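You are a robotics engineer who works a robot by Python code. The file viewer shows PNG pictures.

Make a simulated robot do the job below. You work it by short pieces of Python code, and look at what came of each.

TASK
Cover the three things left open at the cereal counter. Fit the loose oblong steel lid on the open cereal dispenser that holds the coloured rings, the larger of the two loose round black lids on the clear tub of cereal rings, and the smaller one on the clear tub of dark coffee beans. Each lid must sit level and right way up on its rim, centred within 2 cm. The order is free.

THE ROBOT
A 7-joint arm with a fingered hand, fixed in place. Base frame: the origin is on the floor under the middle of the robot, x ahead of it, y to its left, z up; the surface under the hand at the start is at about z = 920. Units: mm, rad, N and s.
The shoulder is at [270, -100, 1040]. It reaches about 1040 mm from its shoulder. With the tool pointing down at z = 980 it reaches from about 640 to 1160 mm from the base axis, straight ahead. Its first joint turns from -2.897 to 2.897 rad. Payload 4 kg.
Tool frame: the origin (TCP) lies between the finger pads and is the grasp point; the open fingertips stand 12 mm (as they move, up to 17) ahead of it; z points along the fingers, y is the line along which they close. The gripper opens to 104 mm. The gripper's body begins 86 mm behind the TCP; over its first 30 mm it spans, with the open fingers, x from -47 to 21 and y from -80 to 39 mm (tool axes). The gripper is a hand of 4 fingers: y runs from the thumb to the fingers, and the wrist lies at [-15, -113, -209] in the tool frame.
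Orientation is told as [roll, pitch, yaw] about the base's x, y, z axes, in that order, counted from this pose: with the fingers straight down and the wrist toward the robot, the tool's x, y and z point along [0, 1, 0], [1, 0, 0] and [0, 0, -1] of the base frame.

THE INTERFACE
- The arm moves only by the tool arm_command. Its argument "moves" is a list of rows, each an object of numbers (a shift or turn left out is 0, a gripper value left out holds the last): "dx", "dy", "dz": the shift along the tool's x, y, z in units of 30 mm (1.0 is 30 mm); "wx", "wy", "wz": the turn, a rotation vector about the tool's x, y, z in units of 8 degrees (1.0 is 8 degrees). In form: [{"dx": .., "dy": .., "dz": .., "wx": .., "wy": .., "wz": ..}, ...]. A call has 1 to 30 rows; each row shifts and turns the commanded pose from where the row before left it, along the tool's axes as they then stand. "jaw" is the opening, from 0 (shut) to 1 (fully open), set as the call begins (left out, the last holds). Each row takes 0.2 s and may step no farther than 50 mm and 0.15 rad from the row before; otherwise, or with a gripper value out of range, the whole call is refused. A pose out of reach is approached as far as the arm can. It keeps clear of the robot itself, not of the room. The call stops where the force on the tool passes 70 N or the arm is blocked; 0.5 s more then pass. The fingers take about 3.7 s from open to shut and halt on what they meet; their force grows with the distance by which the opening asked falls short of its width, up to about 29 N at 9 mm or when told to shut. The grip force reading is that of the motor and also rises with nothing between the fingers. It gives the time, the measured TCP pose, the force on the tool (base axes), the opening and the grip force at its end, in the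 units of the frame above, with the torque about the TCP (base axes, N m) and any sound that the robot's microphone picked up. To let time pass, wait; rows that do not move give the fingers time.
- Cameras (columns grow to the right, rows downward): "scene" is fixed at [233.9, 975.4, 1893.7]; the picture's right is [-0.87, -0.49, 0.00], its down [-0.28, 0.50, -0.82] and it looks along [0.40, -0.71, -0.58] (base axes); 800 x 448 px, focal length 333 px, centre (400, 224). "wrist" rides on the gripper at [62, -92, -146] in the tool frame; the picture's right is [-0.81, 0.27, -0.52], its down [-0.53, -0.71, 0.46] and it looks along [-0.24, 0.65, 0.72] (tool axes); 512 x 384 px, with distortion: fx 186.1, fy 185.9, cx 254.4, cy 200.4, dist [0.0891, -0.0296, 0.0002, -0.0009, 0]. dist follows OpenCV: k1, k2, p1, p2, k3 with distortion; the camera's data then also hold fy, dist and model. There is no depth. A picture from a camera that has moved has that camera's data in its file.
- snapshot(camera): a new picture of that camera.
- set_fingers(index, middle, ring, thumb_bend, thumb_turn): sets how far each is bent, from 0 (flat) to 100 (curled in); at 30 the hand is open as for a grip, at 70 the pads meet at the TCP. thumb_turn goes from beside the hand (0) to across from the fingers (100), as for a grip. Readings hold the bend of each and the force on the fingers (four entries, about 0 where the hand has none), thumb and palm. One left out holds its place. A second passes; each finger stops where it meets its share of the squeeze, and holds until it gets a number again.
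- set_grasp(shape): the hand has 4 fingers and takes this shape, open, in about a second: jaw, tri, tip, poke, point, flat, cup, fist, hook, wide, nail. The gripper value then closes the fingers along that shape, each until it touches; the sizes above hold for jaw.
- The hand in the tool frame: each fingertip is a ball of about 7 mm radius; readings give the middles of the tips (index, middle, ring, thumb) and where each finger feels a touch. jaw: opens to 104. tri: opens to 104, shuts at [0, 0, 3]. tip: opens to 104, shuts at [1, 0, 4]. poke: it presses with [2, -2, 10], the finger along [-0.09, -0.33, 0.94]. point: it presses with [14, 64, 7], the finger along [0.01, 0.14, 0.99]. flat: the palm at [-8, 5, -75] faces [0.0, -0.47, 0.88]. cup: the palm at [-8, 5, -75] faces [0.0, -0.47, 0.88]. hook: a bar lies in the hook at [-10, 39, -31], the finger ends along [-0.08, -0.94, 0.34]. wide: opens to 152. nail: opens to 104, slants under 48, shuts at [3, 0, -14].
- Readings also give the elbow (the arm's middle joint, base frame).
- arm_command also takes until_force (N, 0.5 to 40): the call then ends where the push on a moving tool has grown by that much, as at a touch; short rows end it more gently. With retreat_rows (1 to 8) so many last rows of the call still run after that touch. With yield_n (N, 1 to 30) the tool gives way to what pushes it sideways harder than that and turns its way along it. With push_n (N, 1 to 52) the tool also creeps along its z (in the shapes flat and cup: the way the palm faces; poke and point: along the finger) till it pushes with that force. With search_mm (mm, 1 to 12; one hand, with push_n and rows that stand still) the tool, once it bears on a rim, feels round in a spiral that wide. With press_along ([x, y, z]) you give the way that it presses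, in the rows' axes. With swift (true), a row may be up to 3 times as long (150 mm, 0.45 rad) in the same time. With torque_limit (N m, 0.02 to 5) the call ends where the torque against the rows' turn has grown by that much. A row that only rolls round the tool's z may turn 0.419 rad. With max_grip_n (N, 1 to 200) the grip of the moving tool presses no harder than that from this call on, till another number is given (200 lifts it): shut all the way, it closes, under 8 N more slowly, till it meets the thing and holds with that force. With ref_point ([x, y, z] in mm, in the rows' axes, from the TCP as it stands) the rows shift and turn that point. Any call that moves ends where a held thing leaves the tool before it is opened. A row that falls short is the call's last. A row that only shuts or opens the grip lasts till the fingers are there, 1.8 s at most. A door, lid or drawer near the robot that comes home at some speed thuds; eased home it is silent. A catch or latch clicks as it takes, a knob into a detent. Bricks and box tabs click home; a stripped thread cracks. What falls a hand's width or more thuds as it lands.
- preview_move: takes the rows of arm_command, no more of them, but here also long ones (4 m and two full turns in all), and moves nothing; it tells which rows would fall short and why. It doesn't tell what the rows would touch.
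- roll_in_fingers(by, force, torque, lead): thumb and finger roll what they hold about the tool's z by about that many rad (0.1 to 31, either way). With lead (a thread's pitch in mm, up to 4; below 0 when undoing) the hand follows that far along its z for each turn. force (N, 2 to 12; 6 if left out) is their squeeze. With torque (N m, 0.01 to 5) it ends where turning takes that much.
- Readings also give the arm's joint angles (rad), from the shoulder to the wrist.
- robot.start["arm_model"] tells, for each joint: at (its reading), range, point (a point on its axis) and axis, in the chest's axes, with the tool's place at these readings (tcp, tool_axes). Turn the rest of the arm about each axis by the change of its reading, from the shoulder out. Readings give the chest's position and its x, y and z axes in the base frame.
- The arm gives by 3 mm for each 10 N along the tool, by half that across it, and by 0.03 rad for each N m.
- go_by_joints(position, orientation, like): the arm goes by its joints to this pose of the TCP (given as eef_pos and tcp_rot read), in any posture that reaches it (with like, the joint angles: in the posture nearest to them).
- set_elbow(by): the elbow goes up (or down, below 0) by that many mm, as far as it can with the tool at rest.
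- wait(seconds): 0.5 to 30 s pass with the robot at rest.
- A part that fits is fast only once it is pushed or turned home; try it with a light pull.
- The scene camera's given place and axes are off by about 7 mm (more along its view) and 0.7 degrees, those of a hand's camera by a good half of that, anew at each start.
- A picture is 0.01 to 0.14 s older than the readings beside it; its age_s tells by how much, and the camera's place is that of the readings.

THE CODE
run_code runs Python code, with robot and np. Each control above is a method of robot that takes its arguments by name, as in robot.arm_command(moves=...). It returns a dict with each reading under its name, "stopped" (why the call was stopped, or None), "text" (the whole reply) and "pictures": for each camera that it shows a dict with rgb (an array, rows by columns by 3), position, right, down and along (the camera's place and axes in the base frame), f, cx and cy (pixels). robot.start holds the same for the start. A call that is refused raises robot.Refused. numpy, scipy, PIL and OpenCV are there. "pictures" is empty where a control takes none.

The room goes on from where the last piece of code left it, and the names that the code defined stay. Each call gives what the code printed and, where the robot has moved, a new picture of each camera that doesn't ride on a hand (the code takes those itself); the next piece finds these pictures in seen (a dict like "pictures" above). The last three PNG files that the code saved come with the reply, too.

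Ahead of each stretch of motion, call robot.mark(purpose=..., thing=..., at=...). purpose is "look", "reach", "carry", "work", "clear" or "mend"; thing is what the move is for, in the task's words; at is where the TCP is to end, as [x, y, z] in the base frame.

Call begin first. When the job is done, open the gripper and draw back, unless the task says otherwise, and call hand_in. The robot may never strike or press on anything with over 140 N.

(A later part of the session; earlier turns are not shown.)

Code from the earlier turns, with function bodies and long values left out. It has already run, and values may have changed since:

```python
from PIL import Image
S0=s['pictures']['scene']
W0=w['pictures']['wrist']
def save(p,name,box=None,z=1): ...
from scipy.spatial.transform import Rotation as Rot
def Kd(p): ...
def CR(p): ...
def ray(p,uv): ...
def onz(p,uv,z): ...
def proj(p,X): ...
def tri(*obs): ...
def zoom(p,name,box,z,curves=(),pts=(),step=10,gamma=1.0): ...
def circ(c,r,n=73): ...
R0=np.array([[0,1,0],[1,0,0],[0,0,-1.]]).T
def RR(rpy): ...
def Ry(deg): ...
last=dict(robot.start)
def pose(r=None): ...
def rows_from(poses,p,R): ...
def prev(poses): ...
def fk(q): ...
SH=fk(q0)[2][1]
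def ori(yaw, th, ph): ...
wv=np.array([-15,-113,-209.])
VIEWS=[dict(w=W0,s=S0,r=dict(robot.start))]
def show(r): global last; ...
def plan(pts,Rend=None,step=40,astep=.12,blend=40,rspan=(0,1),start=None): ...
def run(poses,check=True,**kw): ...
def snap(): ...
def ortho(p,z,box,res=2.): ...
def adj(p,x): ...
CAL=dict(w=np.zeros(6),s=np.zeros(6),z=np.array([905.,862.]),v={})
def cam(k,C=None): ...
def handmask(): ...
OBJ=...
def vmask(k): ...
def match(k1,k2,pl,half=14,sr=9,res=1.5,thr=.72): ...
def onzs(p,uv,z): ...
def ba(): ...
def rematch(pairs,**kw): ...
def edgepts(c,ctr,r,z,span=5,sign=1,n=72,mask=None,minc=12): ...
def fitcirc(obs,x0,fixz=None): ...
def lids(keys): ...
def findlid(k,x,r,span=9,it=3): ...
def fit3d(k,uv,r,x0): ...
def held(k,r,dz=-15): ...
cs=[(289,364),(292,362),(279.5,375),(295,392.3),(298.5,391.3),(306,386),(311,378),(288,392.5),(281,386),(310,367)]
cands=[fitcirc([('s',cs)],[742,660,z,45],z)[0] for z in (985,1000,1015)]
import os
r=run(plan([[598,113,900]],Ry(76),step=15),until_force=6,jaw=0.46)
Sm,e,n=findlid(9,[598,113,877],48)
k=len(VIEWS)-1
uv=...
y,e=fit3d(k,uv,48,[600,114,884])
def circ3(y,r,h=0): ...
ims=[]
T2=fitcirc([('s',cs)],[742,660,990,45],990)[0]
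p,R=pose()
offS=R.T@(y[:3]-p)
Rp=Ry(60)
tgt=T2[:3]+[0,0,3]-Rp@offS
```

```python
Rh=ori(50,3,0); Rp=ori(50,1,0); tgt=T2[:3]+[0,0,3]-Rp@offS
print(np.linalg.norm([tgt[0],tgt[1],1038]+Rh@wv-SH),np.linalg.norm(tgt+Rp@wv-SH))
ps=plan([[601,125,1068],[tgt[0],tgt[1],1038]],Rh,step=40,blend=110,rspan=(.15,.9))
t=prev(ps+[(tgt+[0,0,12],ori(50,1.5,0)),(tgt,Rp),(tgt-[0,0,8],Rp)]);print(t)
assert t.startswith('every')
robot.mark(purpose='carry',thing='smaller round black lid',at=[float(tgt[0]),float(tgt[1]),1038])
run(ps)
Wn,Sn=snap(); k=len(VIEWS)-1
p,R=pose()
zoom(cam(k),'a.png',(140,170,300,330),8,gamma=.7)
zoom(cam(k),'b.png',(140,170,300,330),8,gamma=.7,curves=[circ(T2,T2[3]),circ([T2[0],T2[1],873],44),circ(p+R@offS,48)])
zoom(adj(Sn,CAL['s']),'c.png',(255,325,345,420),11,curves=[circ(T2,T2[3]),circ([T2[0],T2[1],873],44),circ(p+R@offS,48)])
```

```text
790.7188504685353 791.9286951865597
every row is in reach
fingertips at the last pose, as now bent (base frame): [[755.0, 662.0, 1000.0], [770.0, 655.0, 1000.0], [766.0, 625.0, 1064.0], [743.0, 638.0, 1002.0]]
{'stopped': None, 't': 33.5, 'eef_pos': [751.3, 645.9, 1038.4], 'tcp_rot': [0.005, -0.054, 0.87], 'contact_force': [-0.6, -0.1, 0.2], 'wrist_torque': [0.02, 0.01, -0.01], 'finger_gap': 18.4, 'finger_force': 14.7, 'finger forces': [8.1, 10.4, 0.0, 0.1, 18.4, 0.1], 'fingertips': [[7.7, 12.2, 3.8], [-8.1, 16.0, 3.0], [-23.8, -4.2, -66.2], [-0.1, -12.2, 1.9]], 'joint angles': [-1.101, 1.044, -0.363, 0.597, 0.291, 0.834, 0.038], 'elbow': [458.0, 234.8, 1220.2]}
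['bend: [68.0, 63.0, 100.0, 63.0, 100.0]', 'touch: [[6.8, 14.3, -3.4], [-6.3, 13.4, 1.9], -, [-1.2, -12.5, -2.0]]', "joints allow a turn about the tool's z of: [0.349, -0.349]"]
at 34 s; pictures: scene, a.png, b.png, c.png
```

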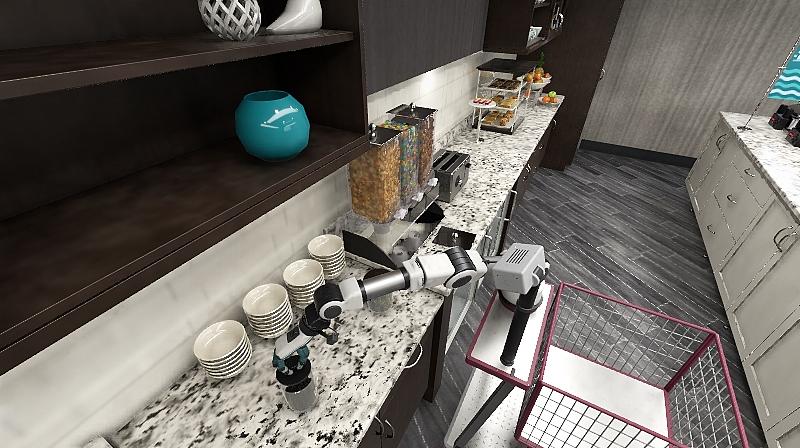

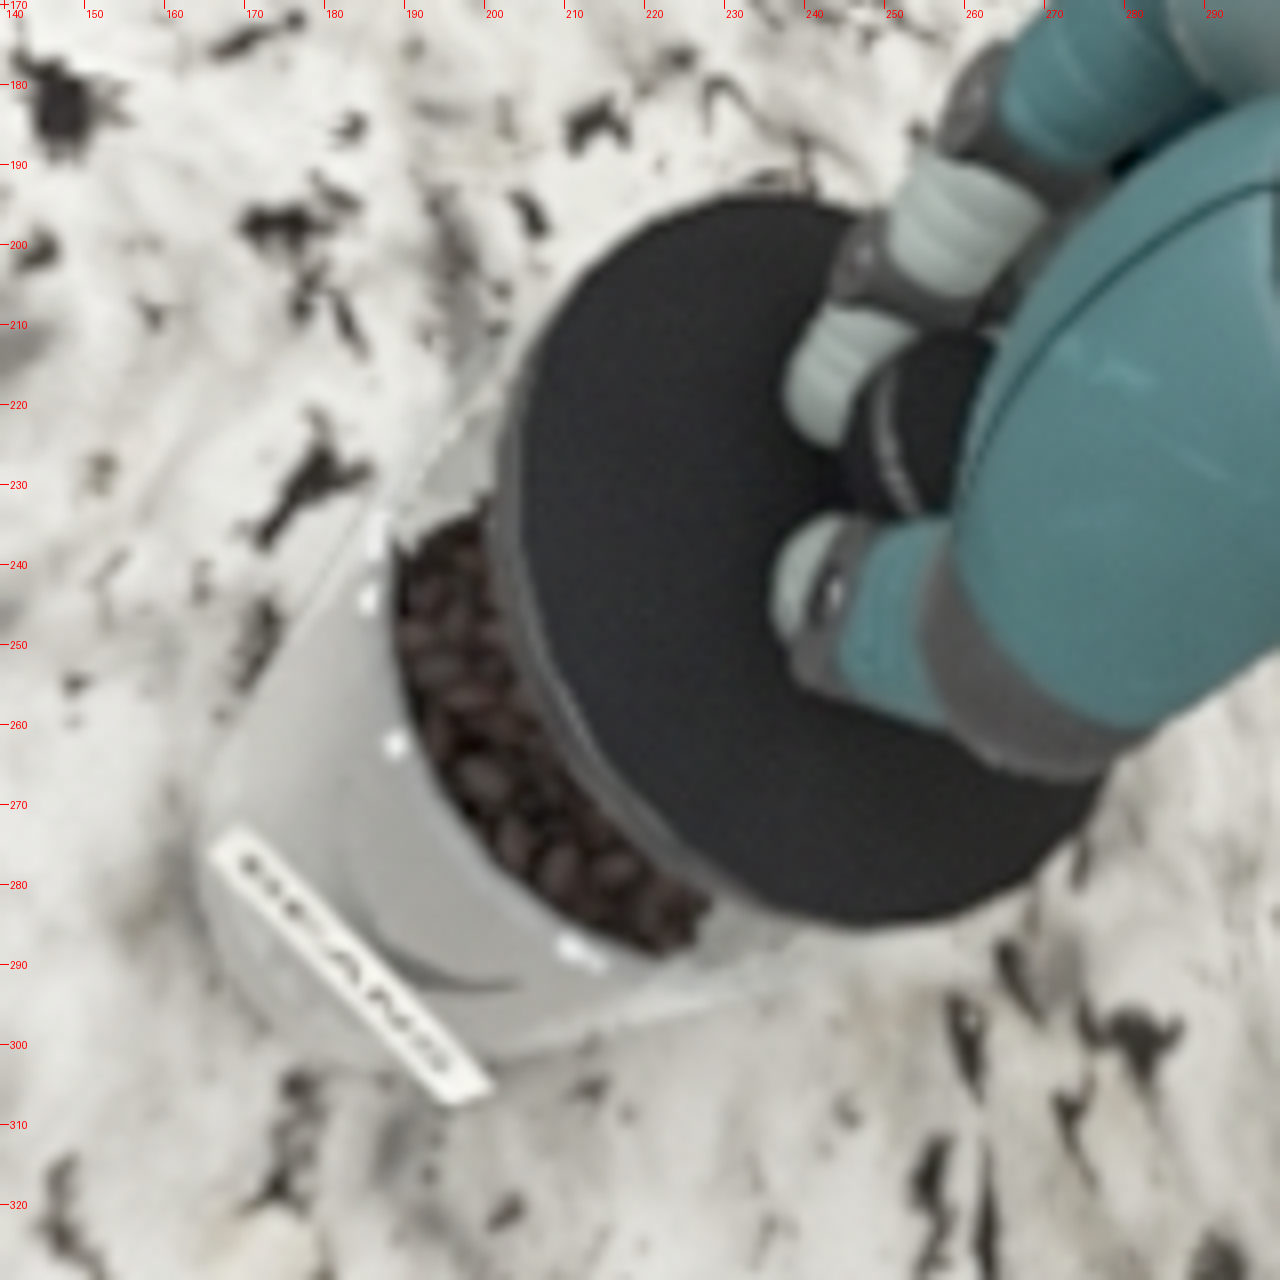

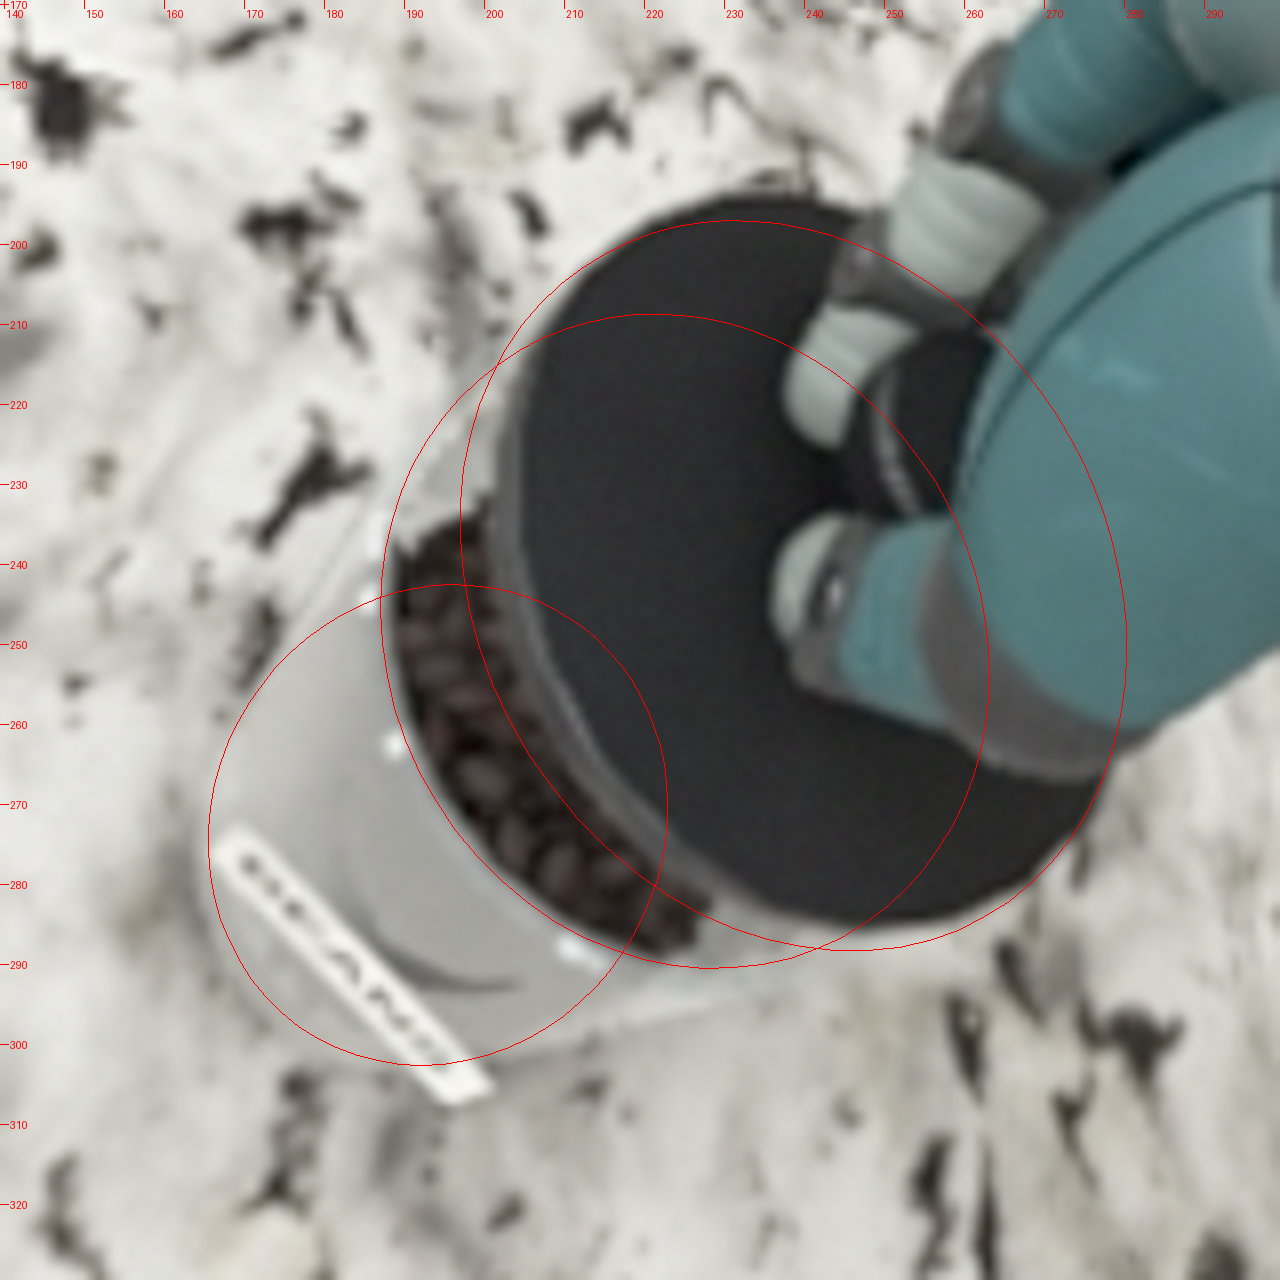

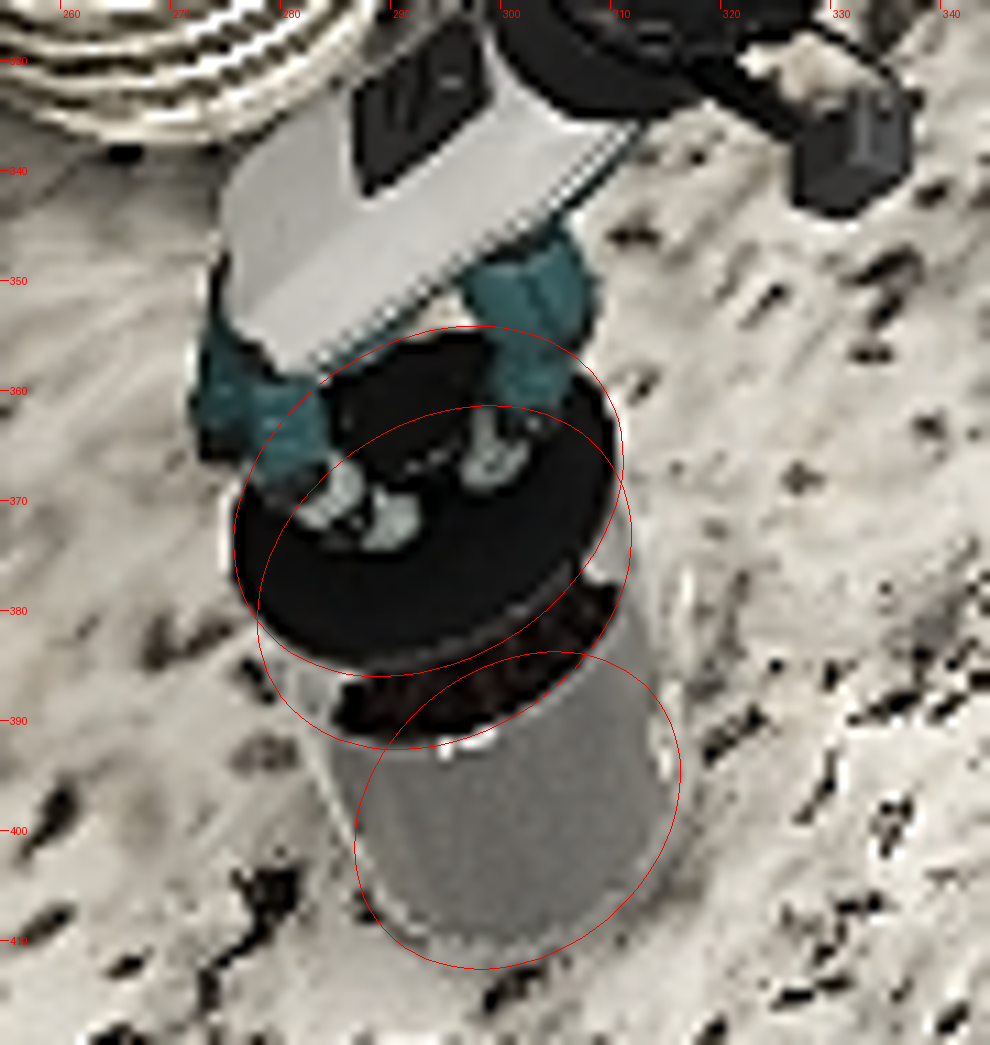

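```python
p_,R_=pose(robot.start); MT=R_.T@(W0['position']-p_); MR=CR(W0)@R_
def pose_cam(w):
    R=CR(w).T@MR; U,_,Vt=np.linalg.svd(R); R=U@Vt; return w['position']-R@MT,R
def settle():
    w=robot.snapshot(camera='wrist')['pictures']['wrist']; p,R=pose_cam(w)
    last['eef_pos']=p; last['tcp_rot']=Rot.from_matrix(R@R0.T).as_euler('xyz'); print('settled',p,last['tcp_rot']); return w
for kk in (3,4,5,7,9,10): print(kk,pose_cam(VIEWS[kk]['w'])[0]-VIEWS[kk]['r']['eef_pos'])
VIEWS[k]['w']=settle(); p,R=pose()
y,e=fit3d(k,[(246,195),(235,193.6),(222,196),(211,204),(204.5,214),(201.3,230),(202.5,245),(207,258),(215,270),(228,281),(245,285.3),(258,284.3),(270,278),(277,269)],48,p+R@offS); print(y,e,y[:3]-p)
T2,e=fitcirc([('s',cs),(k,[(187.5,240),(187.7,252),(190.5,262),(195,271),(202,280),(211,287),(221,290.3)])],T2);print(T2,e)
offS=R.T@(y[:3]-p); nT=R.T@np.array([y[3],y[4],1]); print('normal at place',Rp@nT)
tgt=T2[:3]+[0,0,3]-Rp@offS; print(tgt)
robot.mark(purpose='carry',thing='smaller round black lid',at=[float(a) for a in tgt])
zs=[1033,1028,1023,1019,1016,1014,1012,1010,1008,1006,1004,1002]
ps=[(np.array([tgt[0],tgt[1],z]),ori(50,max(1,2.6-.4*i),0)) for i,z in enumerate(zs)]
r=run(ps,until_force=3.5)
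Wn,Sn=snap(); k=len(VIEWS)-1
zoom(cam(k),'b.png',(140,170,300,330),7,gamma=.7,curves=[circ(T2[:3]+[0,0,3],48),circ([T2[0],T2[1],873],44)])
zoom(adj(Sn,CAL['s']),'c.png',(255,325,345,420),10,curves=[circ(T2[:3]+[0,0,3],48),circ([T2[0],T2[1],873],44)])
```

```text
3 [ 0.508 -1.383 -2.02 ]
4 [-1.563 -0.234 -1.013]
5 [-1.565 -0.331 -0.912]
7 [ 0.913 -0.335 -0.463]
9 [-0.994 -1.293 -1.362]
10 [-0.946 -1.368 -1.279]
settled [ 752.07   646.428 1040.014] [ 0.004 -0.051  0.871]
[ 757.624  648.733 1024.392   -0.009   -0.07 ] 0.17924447220398587 [  5.554   2.305 -15.623]
[755.217 649.499 988.85   47.151] 0.6803526789379895
normal at place [ 0.01  -0.042  1.002]
[ 749.966  647.63  1007.635]
{'stopped': "stopped in row 9: the force on the tool changed by as much as was asked; the commanded pose now lies on the row's line, as far along as the tool got", 't': 35.9, 'eef_pos': [750.2, 647.9, 1014.2], 'tcp_rot': [-0.008, -0.023, 0.872], 'contact_force': [1.4, 0.1, 1.2], 'wrist_torque': [-0.05, -0.09, 0.04], 'finger_gap': 19.1, 'finger_force': 15.5, 'finger forces': [6.4, 10.2, 0.0, 0.0, 19.2, 0.1], 'fingertips': [[7.7, 12.2, 3.8], [-9.6, 16.8, 3.0], [-23.8, -4.2, -66.2], [-0.1, -12.2, 1.9]], 'joint angles': [-1.103, 1.08, -0.363, 0.583, 0.283, 0.841, 0.044], 'elbow': [457.3, 242.8, 1207.1]}
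['bend: [67.0, 64.0, 100.0, 63.0, 100.0]', 'touch: [[6.0, 14.8, -6.4], [-8.5, 12.3, 2.5], -, [-0.6, -13.1, -2.1]]', "joints allow a turn about the tool's z of: [0.349, -0.349]", "stopped in row 9: the force on the tool changed by as much as was asked; the commanded pose now lies on the row's line, as far along as the tool got"]
at 36 s; pictures: scene, b.png, c.png
```

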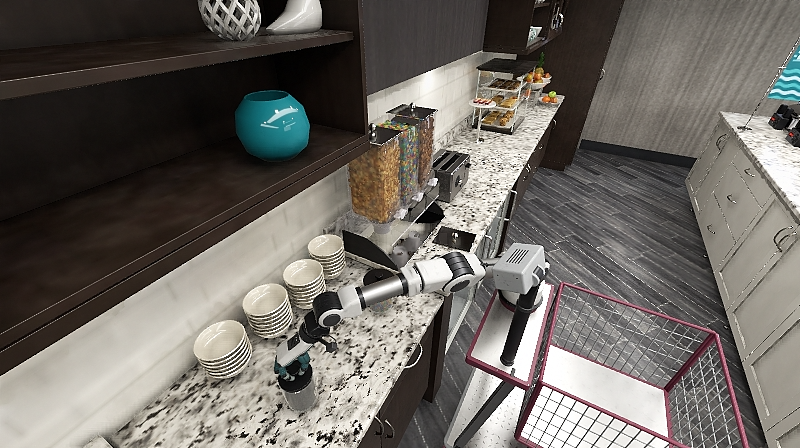

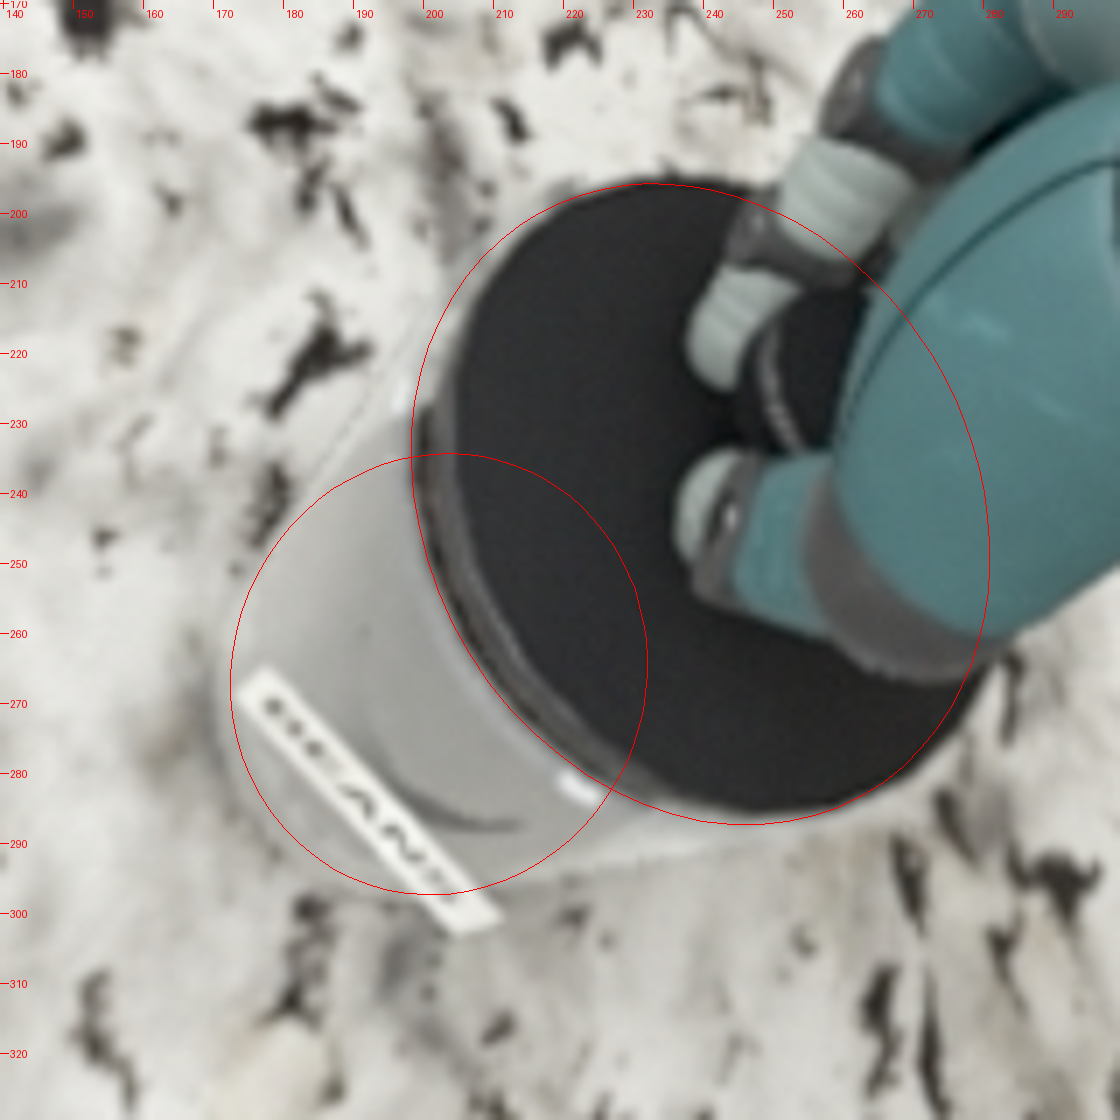

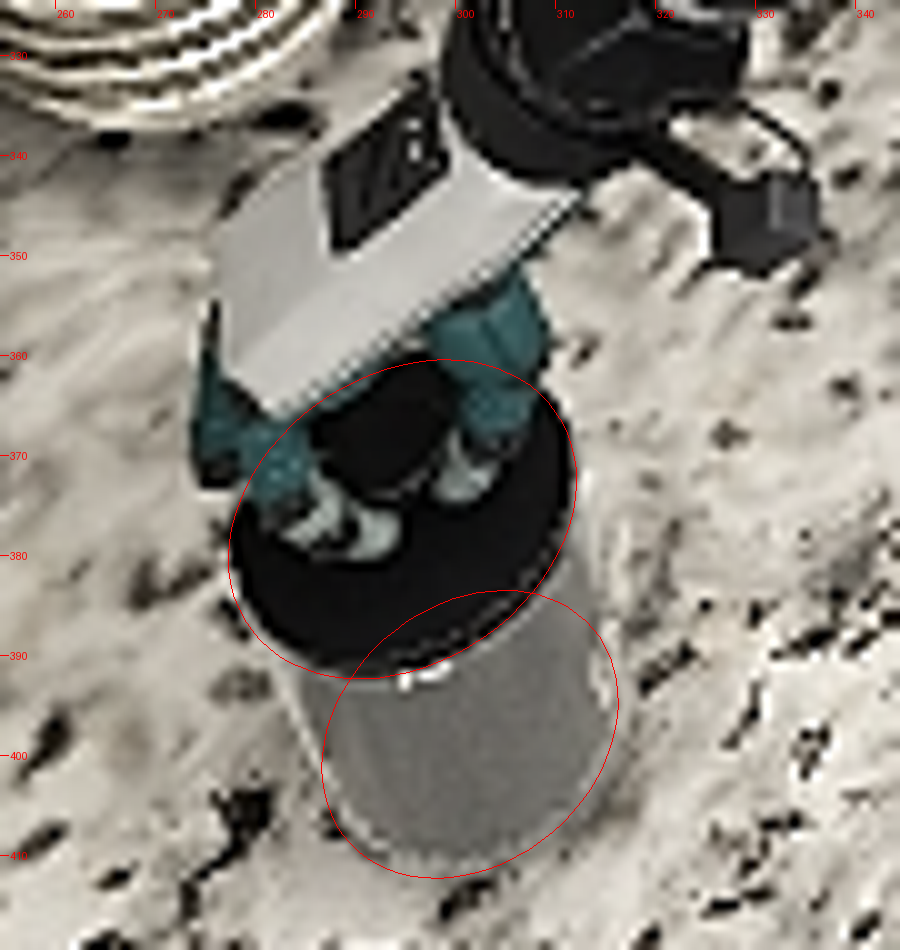

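```python
robot.mark(purpose='clear',thing='smaller round black lid',at=[750,648,1014])
r=show(robot.arm_command(moves=[{}],jaw=0.6))
Wn,Sn=snap(); k=len(VIEWS)-1
zoom(cam(k),'b.png',(140,170,300,330),6,gamma=.7,curves=[circ(T2[:3]+[0,0,3],48),circ([T2[0],T2[1],873],44)])
OBJ['t2']=[(752,650,873),(752,650,1030),60]
rematch([(k,'s'),(k,1),(8,1),(8,'s'),(8,0)],half=10,sr=5,res=1.3,thr=.8); ba()
cS=cam('s')
C=np.array([onz(cS,uv,922) for uv in [(431.3,241.8),(441.3,225.3),(476.2,233.7),(469,251.7)]])
print(C,np.linalg.norm(C-np.roll(C,1,0),axis=1),C.mean(0))
print(np.array([onz(cam(0),uv,922) for uv in [(224.5,312),(205.5,382),(236,306),(275,320),(268.5,382)]]))
print('knob',tri((cS,(454.6,234.5)),(cam(0),(248,360))))
for z in (1450,1460,1470,1480):
    C=np.array([onz(cS,uv,z) for uv in [(385.5,112),(403,103.5),(437.5,109.7),(423,119),(403,131),(381,144.5)]])
    print(z,C.round(),np.linalg.norm(C-np.roll(C,1,0),axis=1).round(),onz(cS,(412.3,105),z+22).round(),onz(cS,(372,126.5),z+22).round())
print('tray',onz(cS,(399,271),919),onz(cam(0),(138,243),919),onz(cam(0),(301,324),919),onz(cS,(445,217),919))
```

```text
{'stopped': None, 't': 38.0, 'eef_pos': [750.1, 648.0, 1013.8], 'tcp_rot': [-0.006, -0.021, 0.873], 'contact_force': [-1.1, 0.9, 1.0], 'wrist_torque': [0.0, 0.0, 0.03], 'finger_gap': 52.5, 'finger_force': 2.8, 'finger forces': [0.3, 0.0, 0.0, 0.1, 0.4, 0.1], 'fingertips': [[8.1, 33.8, 4.1], [-9.2, 33.8, 3.6], [-25.1, -7.7, -60.1], [-0.3, -32.0, 3.5]], 'joint angles': [-1.101, 1.08, -0.361, 0.583, 0.284, 0.841, 0.044], 'elbow': [457.3, 242.8, 1207.1]}
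['mean force: [-0.01, -0.04, 1.05]', 'bend: [49.0, 50.0, 98.0, 51.0, 100.0]', 'touch: [[12.6, 35.9, 11.6], -, -, [-5.9, -34.8, 11.3]]', "joints allow a turn about the tool's z of: [0.349, -0.349]"]
(0, 1, 0) 43 med mm 0.21; (0, 1, 1) 21 med mm 0.21; (0, 's', 0) 216 med mm 0.92; (0, 's', 1) 83 med mm 0.39; (1, 's', 0) 47 med mm 0.71; (1, 's', 1) 458 med mm 0.52; (3, 1, 0) 17 med mm 0.19; (3, 1, 1) 569 med mm 0.39; (3, 0, 0) 20 med mm 0.22; (3, 0, 1) 15 med mm 0.31; (3, 's', 0) 27 med mm 0.72; (3, 's', 1) 403 med mm 0.63; (13, 's', 1) 107 med mm 0.26; (13, 1, 1) 217 med mm 1.16; (8, 1, 1) 597 med mm 0.38; (8, 's', 0) 10 med mm 1.08; (8, 's', 1) 375 med mm 0.55; (8, 0, 0) 12 med mm 0.61; (8, 0, 1) 16 med mm 0.78; 
w [4.261 4.738 1.325] [-0.332 -3.678  0.224] s [-5.677 -6.629  7.562] [ 4.162  7.269 -4.979] z [918.888 873.829] 
sd [1.51  1.472 2.032 0.001 0.001 0.001 1.703 2.572 2.198 0.001 0.001 0.001 2.732 2.736]
[[ 711.237 -194.651  922.   ]
 [ 723.87  -343.801  922.   ]
 [ 546.258 -362.767  922.   ]
 [ 530.589 -213.123  922.   ]] [181.591 149.684 178.621 150.462] [ 627.988 -278.586  922.   ]
[[ 690.085 -194.49   922.   ]
 [ 571.407 -205.158  922.   ]
 [ 712.045 -218.831  922.   ]
 [ 723.857 -341.811  922.   ]
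 [ 605.99  -353.267  922.   ]]
knob (array([ 626.313, -274.083,  945.201]), [0.7, 0.7])
1450 [[1032. -323. 1450.]
 [1030. -484. 1450.]
 [ 845. -475. 1450.]
 [ 843. -318. 1450.]
 [ 845. -145. 1450.]
 [ 846.   16. 1450.]] [387. 162. 186. 157. 173. 161.] [ 943. -412. 1472.] [ 941.  -74. 1472.]
1460 [[1014. -294. 1460.]
 [1013. -451. 1460.]
 [ 831. -442. 1460.]
 [ 829. -289. 1460.]
 [ 832. -120. 1460.]
 [ 832.   38. 1460.]] [378. 158. 182. 153. 170. 158.] [ 927. -380. 1482.] [ 925.  -49. 1482.]
1470 [[ 996. -265. 1470.]
 [ 995. -419. 1470.]
 [ 818. -410. 1470.]
 [ 816. -260. 1470.]
 [ 818.  -95. 1470.]
 [ 819.   59. 1470.]] [369. 154. 178. 150. 166. 154.] [ 910. -347. 1492.] [ 908.  -24. 1492.]
1480 [[ 979. -236. 1480.]
 [ 977. -386. 1480.]
 [ 804. -378. 1480.]
 [ 802. -231. 1480.]
 [ 805.  -70. 1480.]
 [ 805.   81. 1480.]] [361. 151. 173. 146. 162. 150.] [ 894. -314. 1502.] [ 892.    0. 1502.]
tray [748.053  53.667 919.   ] [743.918  61.673 919.   ] [ 746.538 -434.352  919.   ] [ 738.549 -427.948  919.   ]
at 38 s; pictures: scene, b.png
```

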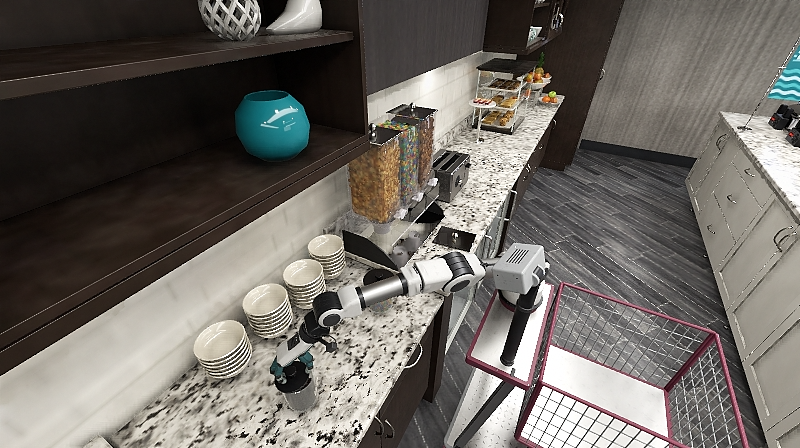

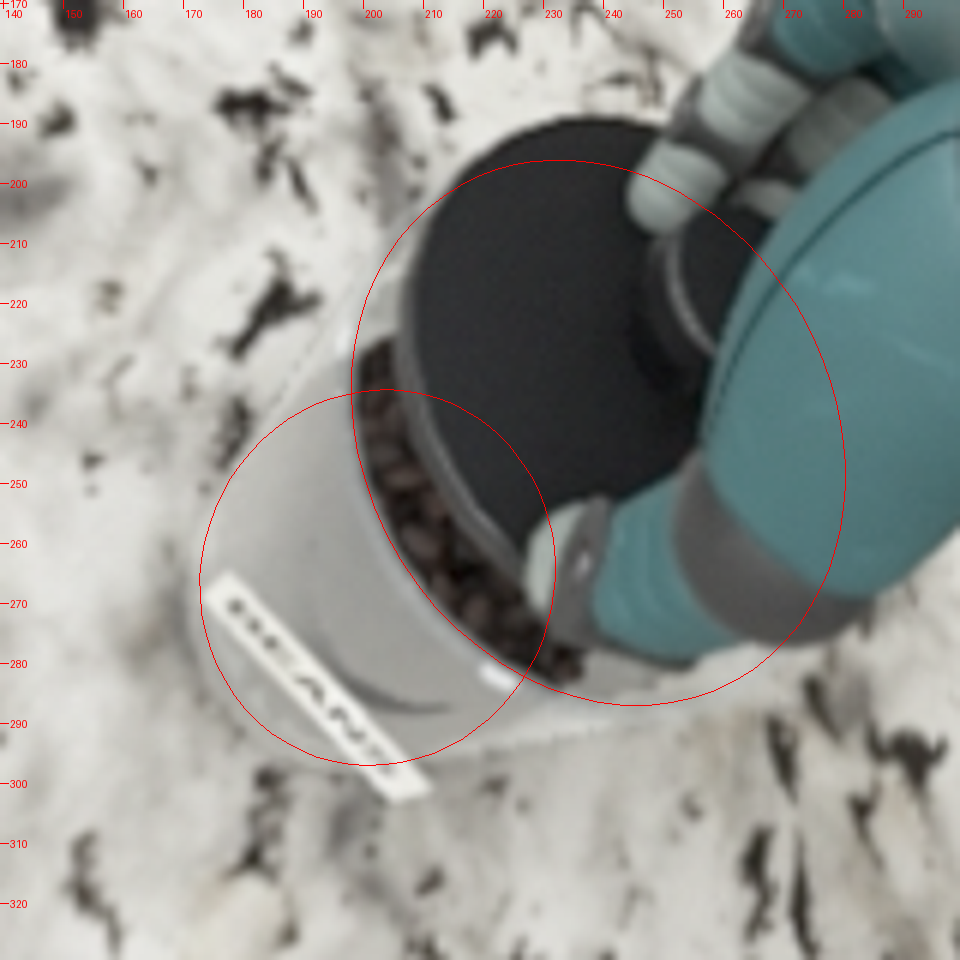

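```python
Wn,Sn=snap(); k=len(VIEWS)-1
zoom(cam(k),'b.png',(150,160,300,310),8,gamma=.7,curves=[circ(T2[:3],47)])
zoom(adj(Sn,CAL['s']),'c.png',(255,325,345,420),10,curves=[circ(T2[:3],47)])
print(robot.snapshot(camera='wrist')['text'])
```

```text
taken
at 38 s; pictures: b.png, c.png
```

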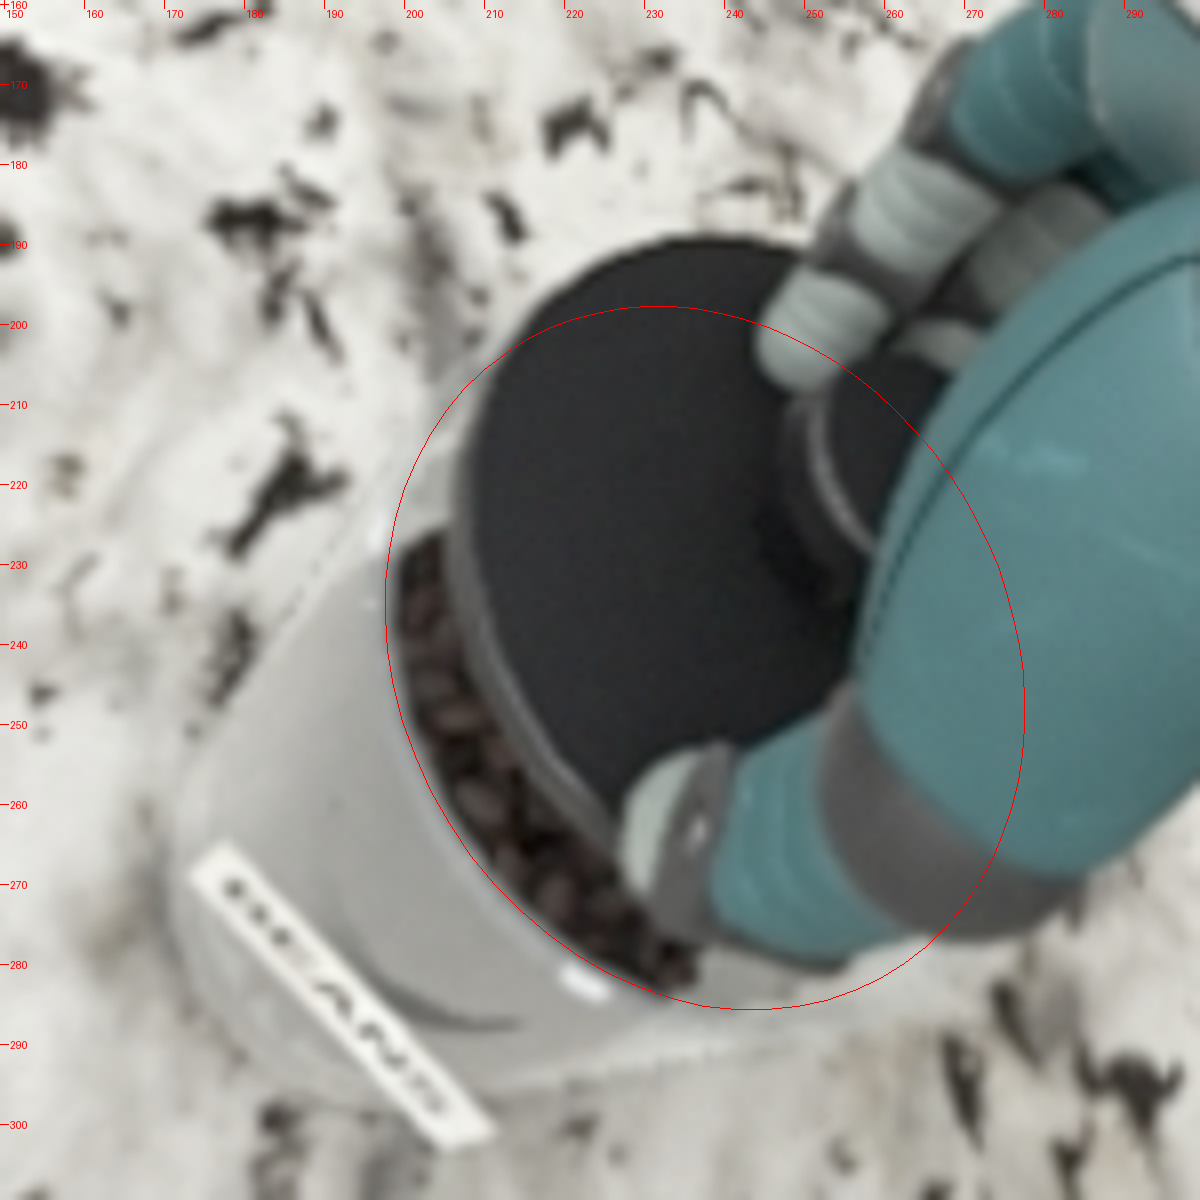

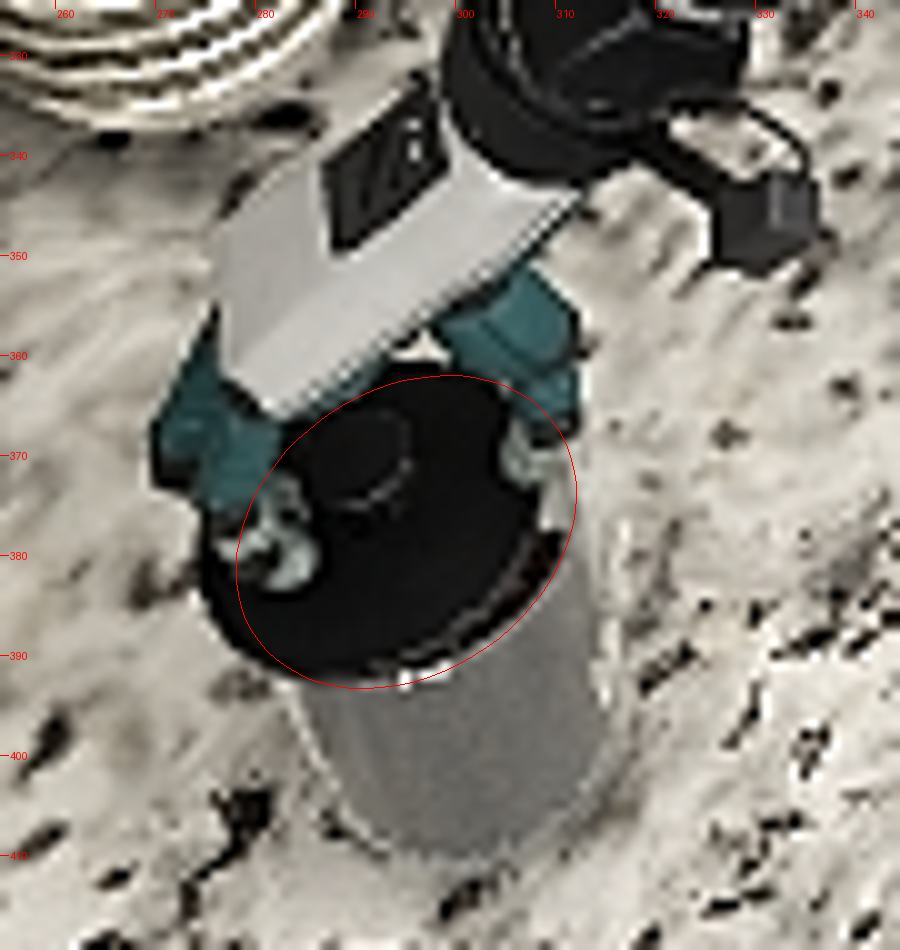

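```python
SREF=Sn
ob=[(k,[(249,190),(238,188.6),(226,191),(216,198),(209,208),(205.3,222),(206,235),(210,248),(217,260),(225,268.5)]),('s',[(274.5,378),(274.5,384),(277,388.5),(282,392),(288,392.8),(300,387.5),(305,382.5),(308,377),(298,361),(293,361.3)])]
Lx,e=fitcirc(ob,[765,660,995,48]);print('lid',Lx,e)
print(fit3d(k,ob[0][1],48,Lx))
print('knob',tri((cam(k),(262.5,217)),(cam('s'),(290,370.5))))
SREF=S0
T2,e=fitcirc([('s',cs),(11,[(187.5,240),(187.7,252),(190.5,262),(195,271),(202,280),(211,287),(221,290.3)])],T2);print('tub',T2,e)
zoom(cam(k),'b.png',(150,160,300,310),7,gamma=.7,curves=[circ(Lx,Lx[3]),circ([Lx[0],Lx[1],Lx[2]+28],14.5)])
Rm=ori(50,4,0); g=np.array([Lx[0]-2.5,Lx[1]-1.5,1024])
print(np.linalg.norm(g+Rm@wv-SH), prev([([750,648,1019],ori(50,2,0)),(g,Rm),(g+[0,0,4],Rm)]))
```

```text
lid [761.232 655.48  997.513  47.53 ] 0.7798273864630819
(array([ 759.926,  652.526, 1001.164,   -0.016,   -0.037]), np.float64(0.043026806811127465))
knob (array([ 760.388,  655.546, 1025.451]), [0.6, 0.6])
tub [754.708 648.584 992.225  47.312] 0.7515059480847326
791.5550277420415 every row is in reach
fingertips at the last pose, as now bent (base frame): [[775.0, 686.0, 1025.0], [787.0, 674.0, 1025.0], [771.0, 630.0, 1086.0], [739.0, 630.0, 1021.0]]
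at 38 s; pictures: scene, b.png
```

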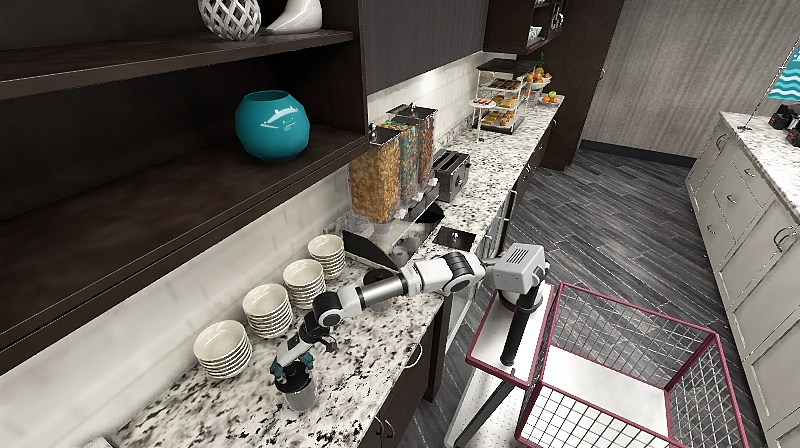

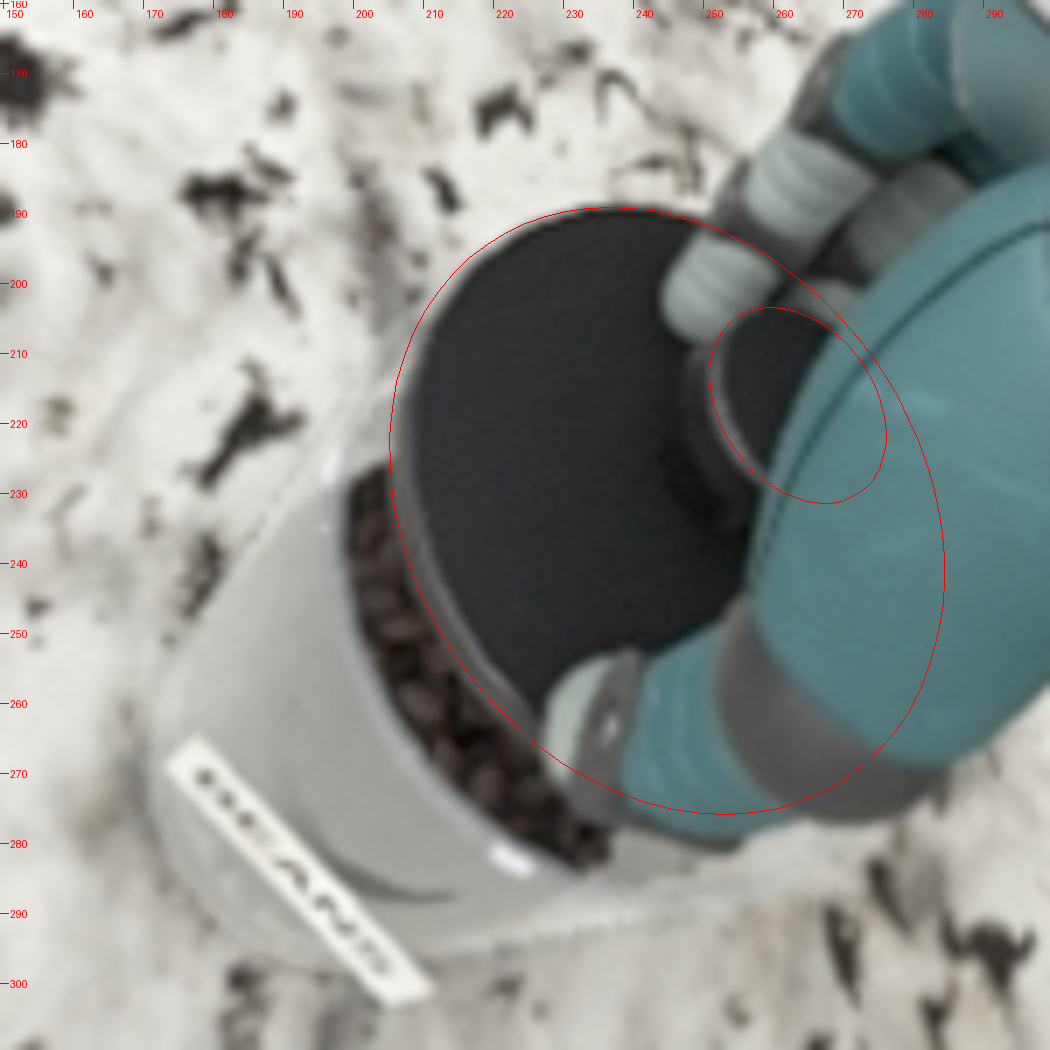

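```python
Rm=ori(50,2.5,0); g=np.array([760,654.5,1023.5])
robot.mark(purpose='mend',thing='smaller round black lid',at=[float(a) for a in g])
run([(np.array([750.1,648,1017.5]),ori(50,1.6,0)),(np.array([752,649.5,1021]),ori(50,2.1,0)),(np.array([757,652.5,1023]),Rm),(g,Rm)])
show(robot.arm_command(moves=[{}],jaw=0.0,max_grip_n=5))
Wn,Sn=snap(); k=len(VIEWS)-1
zoom(cam(k),'b.png',(150,160,300,310),7,gamma=.7,curves=[circ(Lx,Lx[3]),circ([Lx[0],Lx[1],Lx[2]+28],14.5),circ(T2,T2[3])])
zoom(adj(Sn,CAL['s']),'c.png',(255,325,345,420),10,curves=[circ(T2[:3],47),circ(Lx,Lx[3])])
```

```text
{'stopped': 'stopped in row 3: the held thing left the tool; the commanded pose is now the measured one', 't': 38.9, 'eef_pos': [753.6, 649.6, 1019.9], 'tcp_rot': [0.002, -0.032, 0.873], 'contact_force': [-0.7, -0.7, 0.0], 'wrist_torque': [0.0, 0.01, 0.0], 'finger_gap': 60.5, 'finger_force': 0.1, 'finger forces': [0.1, 0.0, 0.0, 0.1, 0.0, 0.1], 'fingertips': [[9.6, 37.8, 4.8], [-8.2, 38.7, 3.0], [-24.8, -7.3, -54.5], [0.1, -38.9, 2.7]], 'joint angles': [-1.093, 1.084, -0.356, 0.559, 0.288, 0.848, 0.045], 'elbow': [465.2, 239.5, 1202.8]}
['bend: [46.0, 46.0, 95.0, 48.0, 100.0]', "joints allow a turn about the tool's z of: [0.349, -0.349]", 'stopped in row 3: the held thing left the tool; the commanded pose is now the measured one']
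{'stopped': None, 't': 41.6, 'eef_pos': [753.6, 649.6, 1020.0], 'tcp_rot': [0.002, -0.034, 0.873], 'contact_force': [0.2, -0.1, -0.5], 'wrist_torque': [-0.01, -0.01, 0.0], 'finger_gap': 18.4, 'finger_force': 4.8, 'finger forces': [0.5, 3.1, 0.0, 0.1, 3.9, 0.1], 'fingertips': [[8.7, 13.0, 2.6], [-9.2, 14.3, 3.8], [-25.2, -7.3, -60.1], [0.4, -17.1, 2.8]], 'joint angles': [-1.093, 1.084, -0.356, 0.56, 0.288, 0.848, 0.045], 'elbow': [465.2, 239.5, 1202.8]}
['mean force: [0.06, 0.05, -0.03]', 'bend: [66.0, 65.0, 98.0, 61.0, 100.0]', 'touch: [[4.8, 13.2, -4.8], [-7.1, 11.7, 0.5], -, [-0.6, -16.3, -3.2]]', "joints allow a turn about the tool's z of: [0.349, -0.349]"]
at 42 s; pictures: scene, b.png, c.png
```

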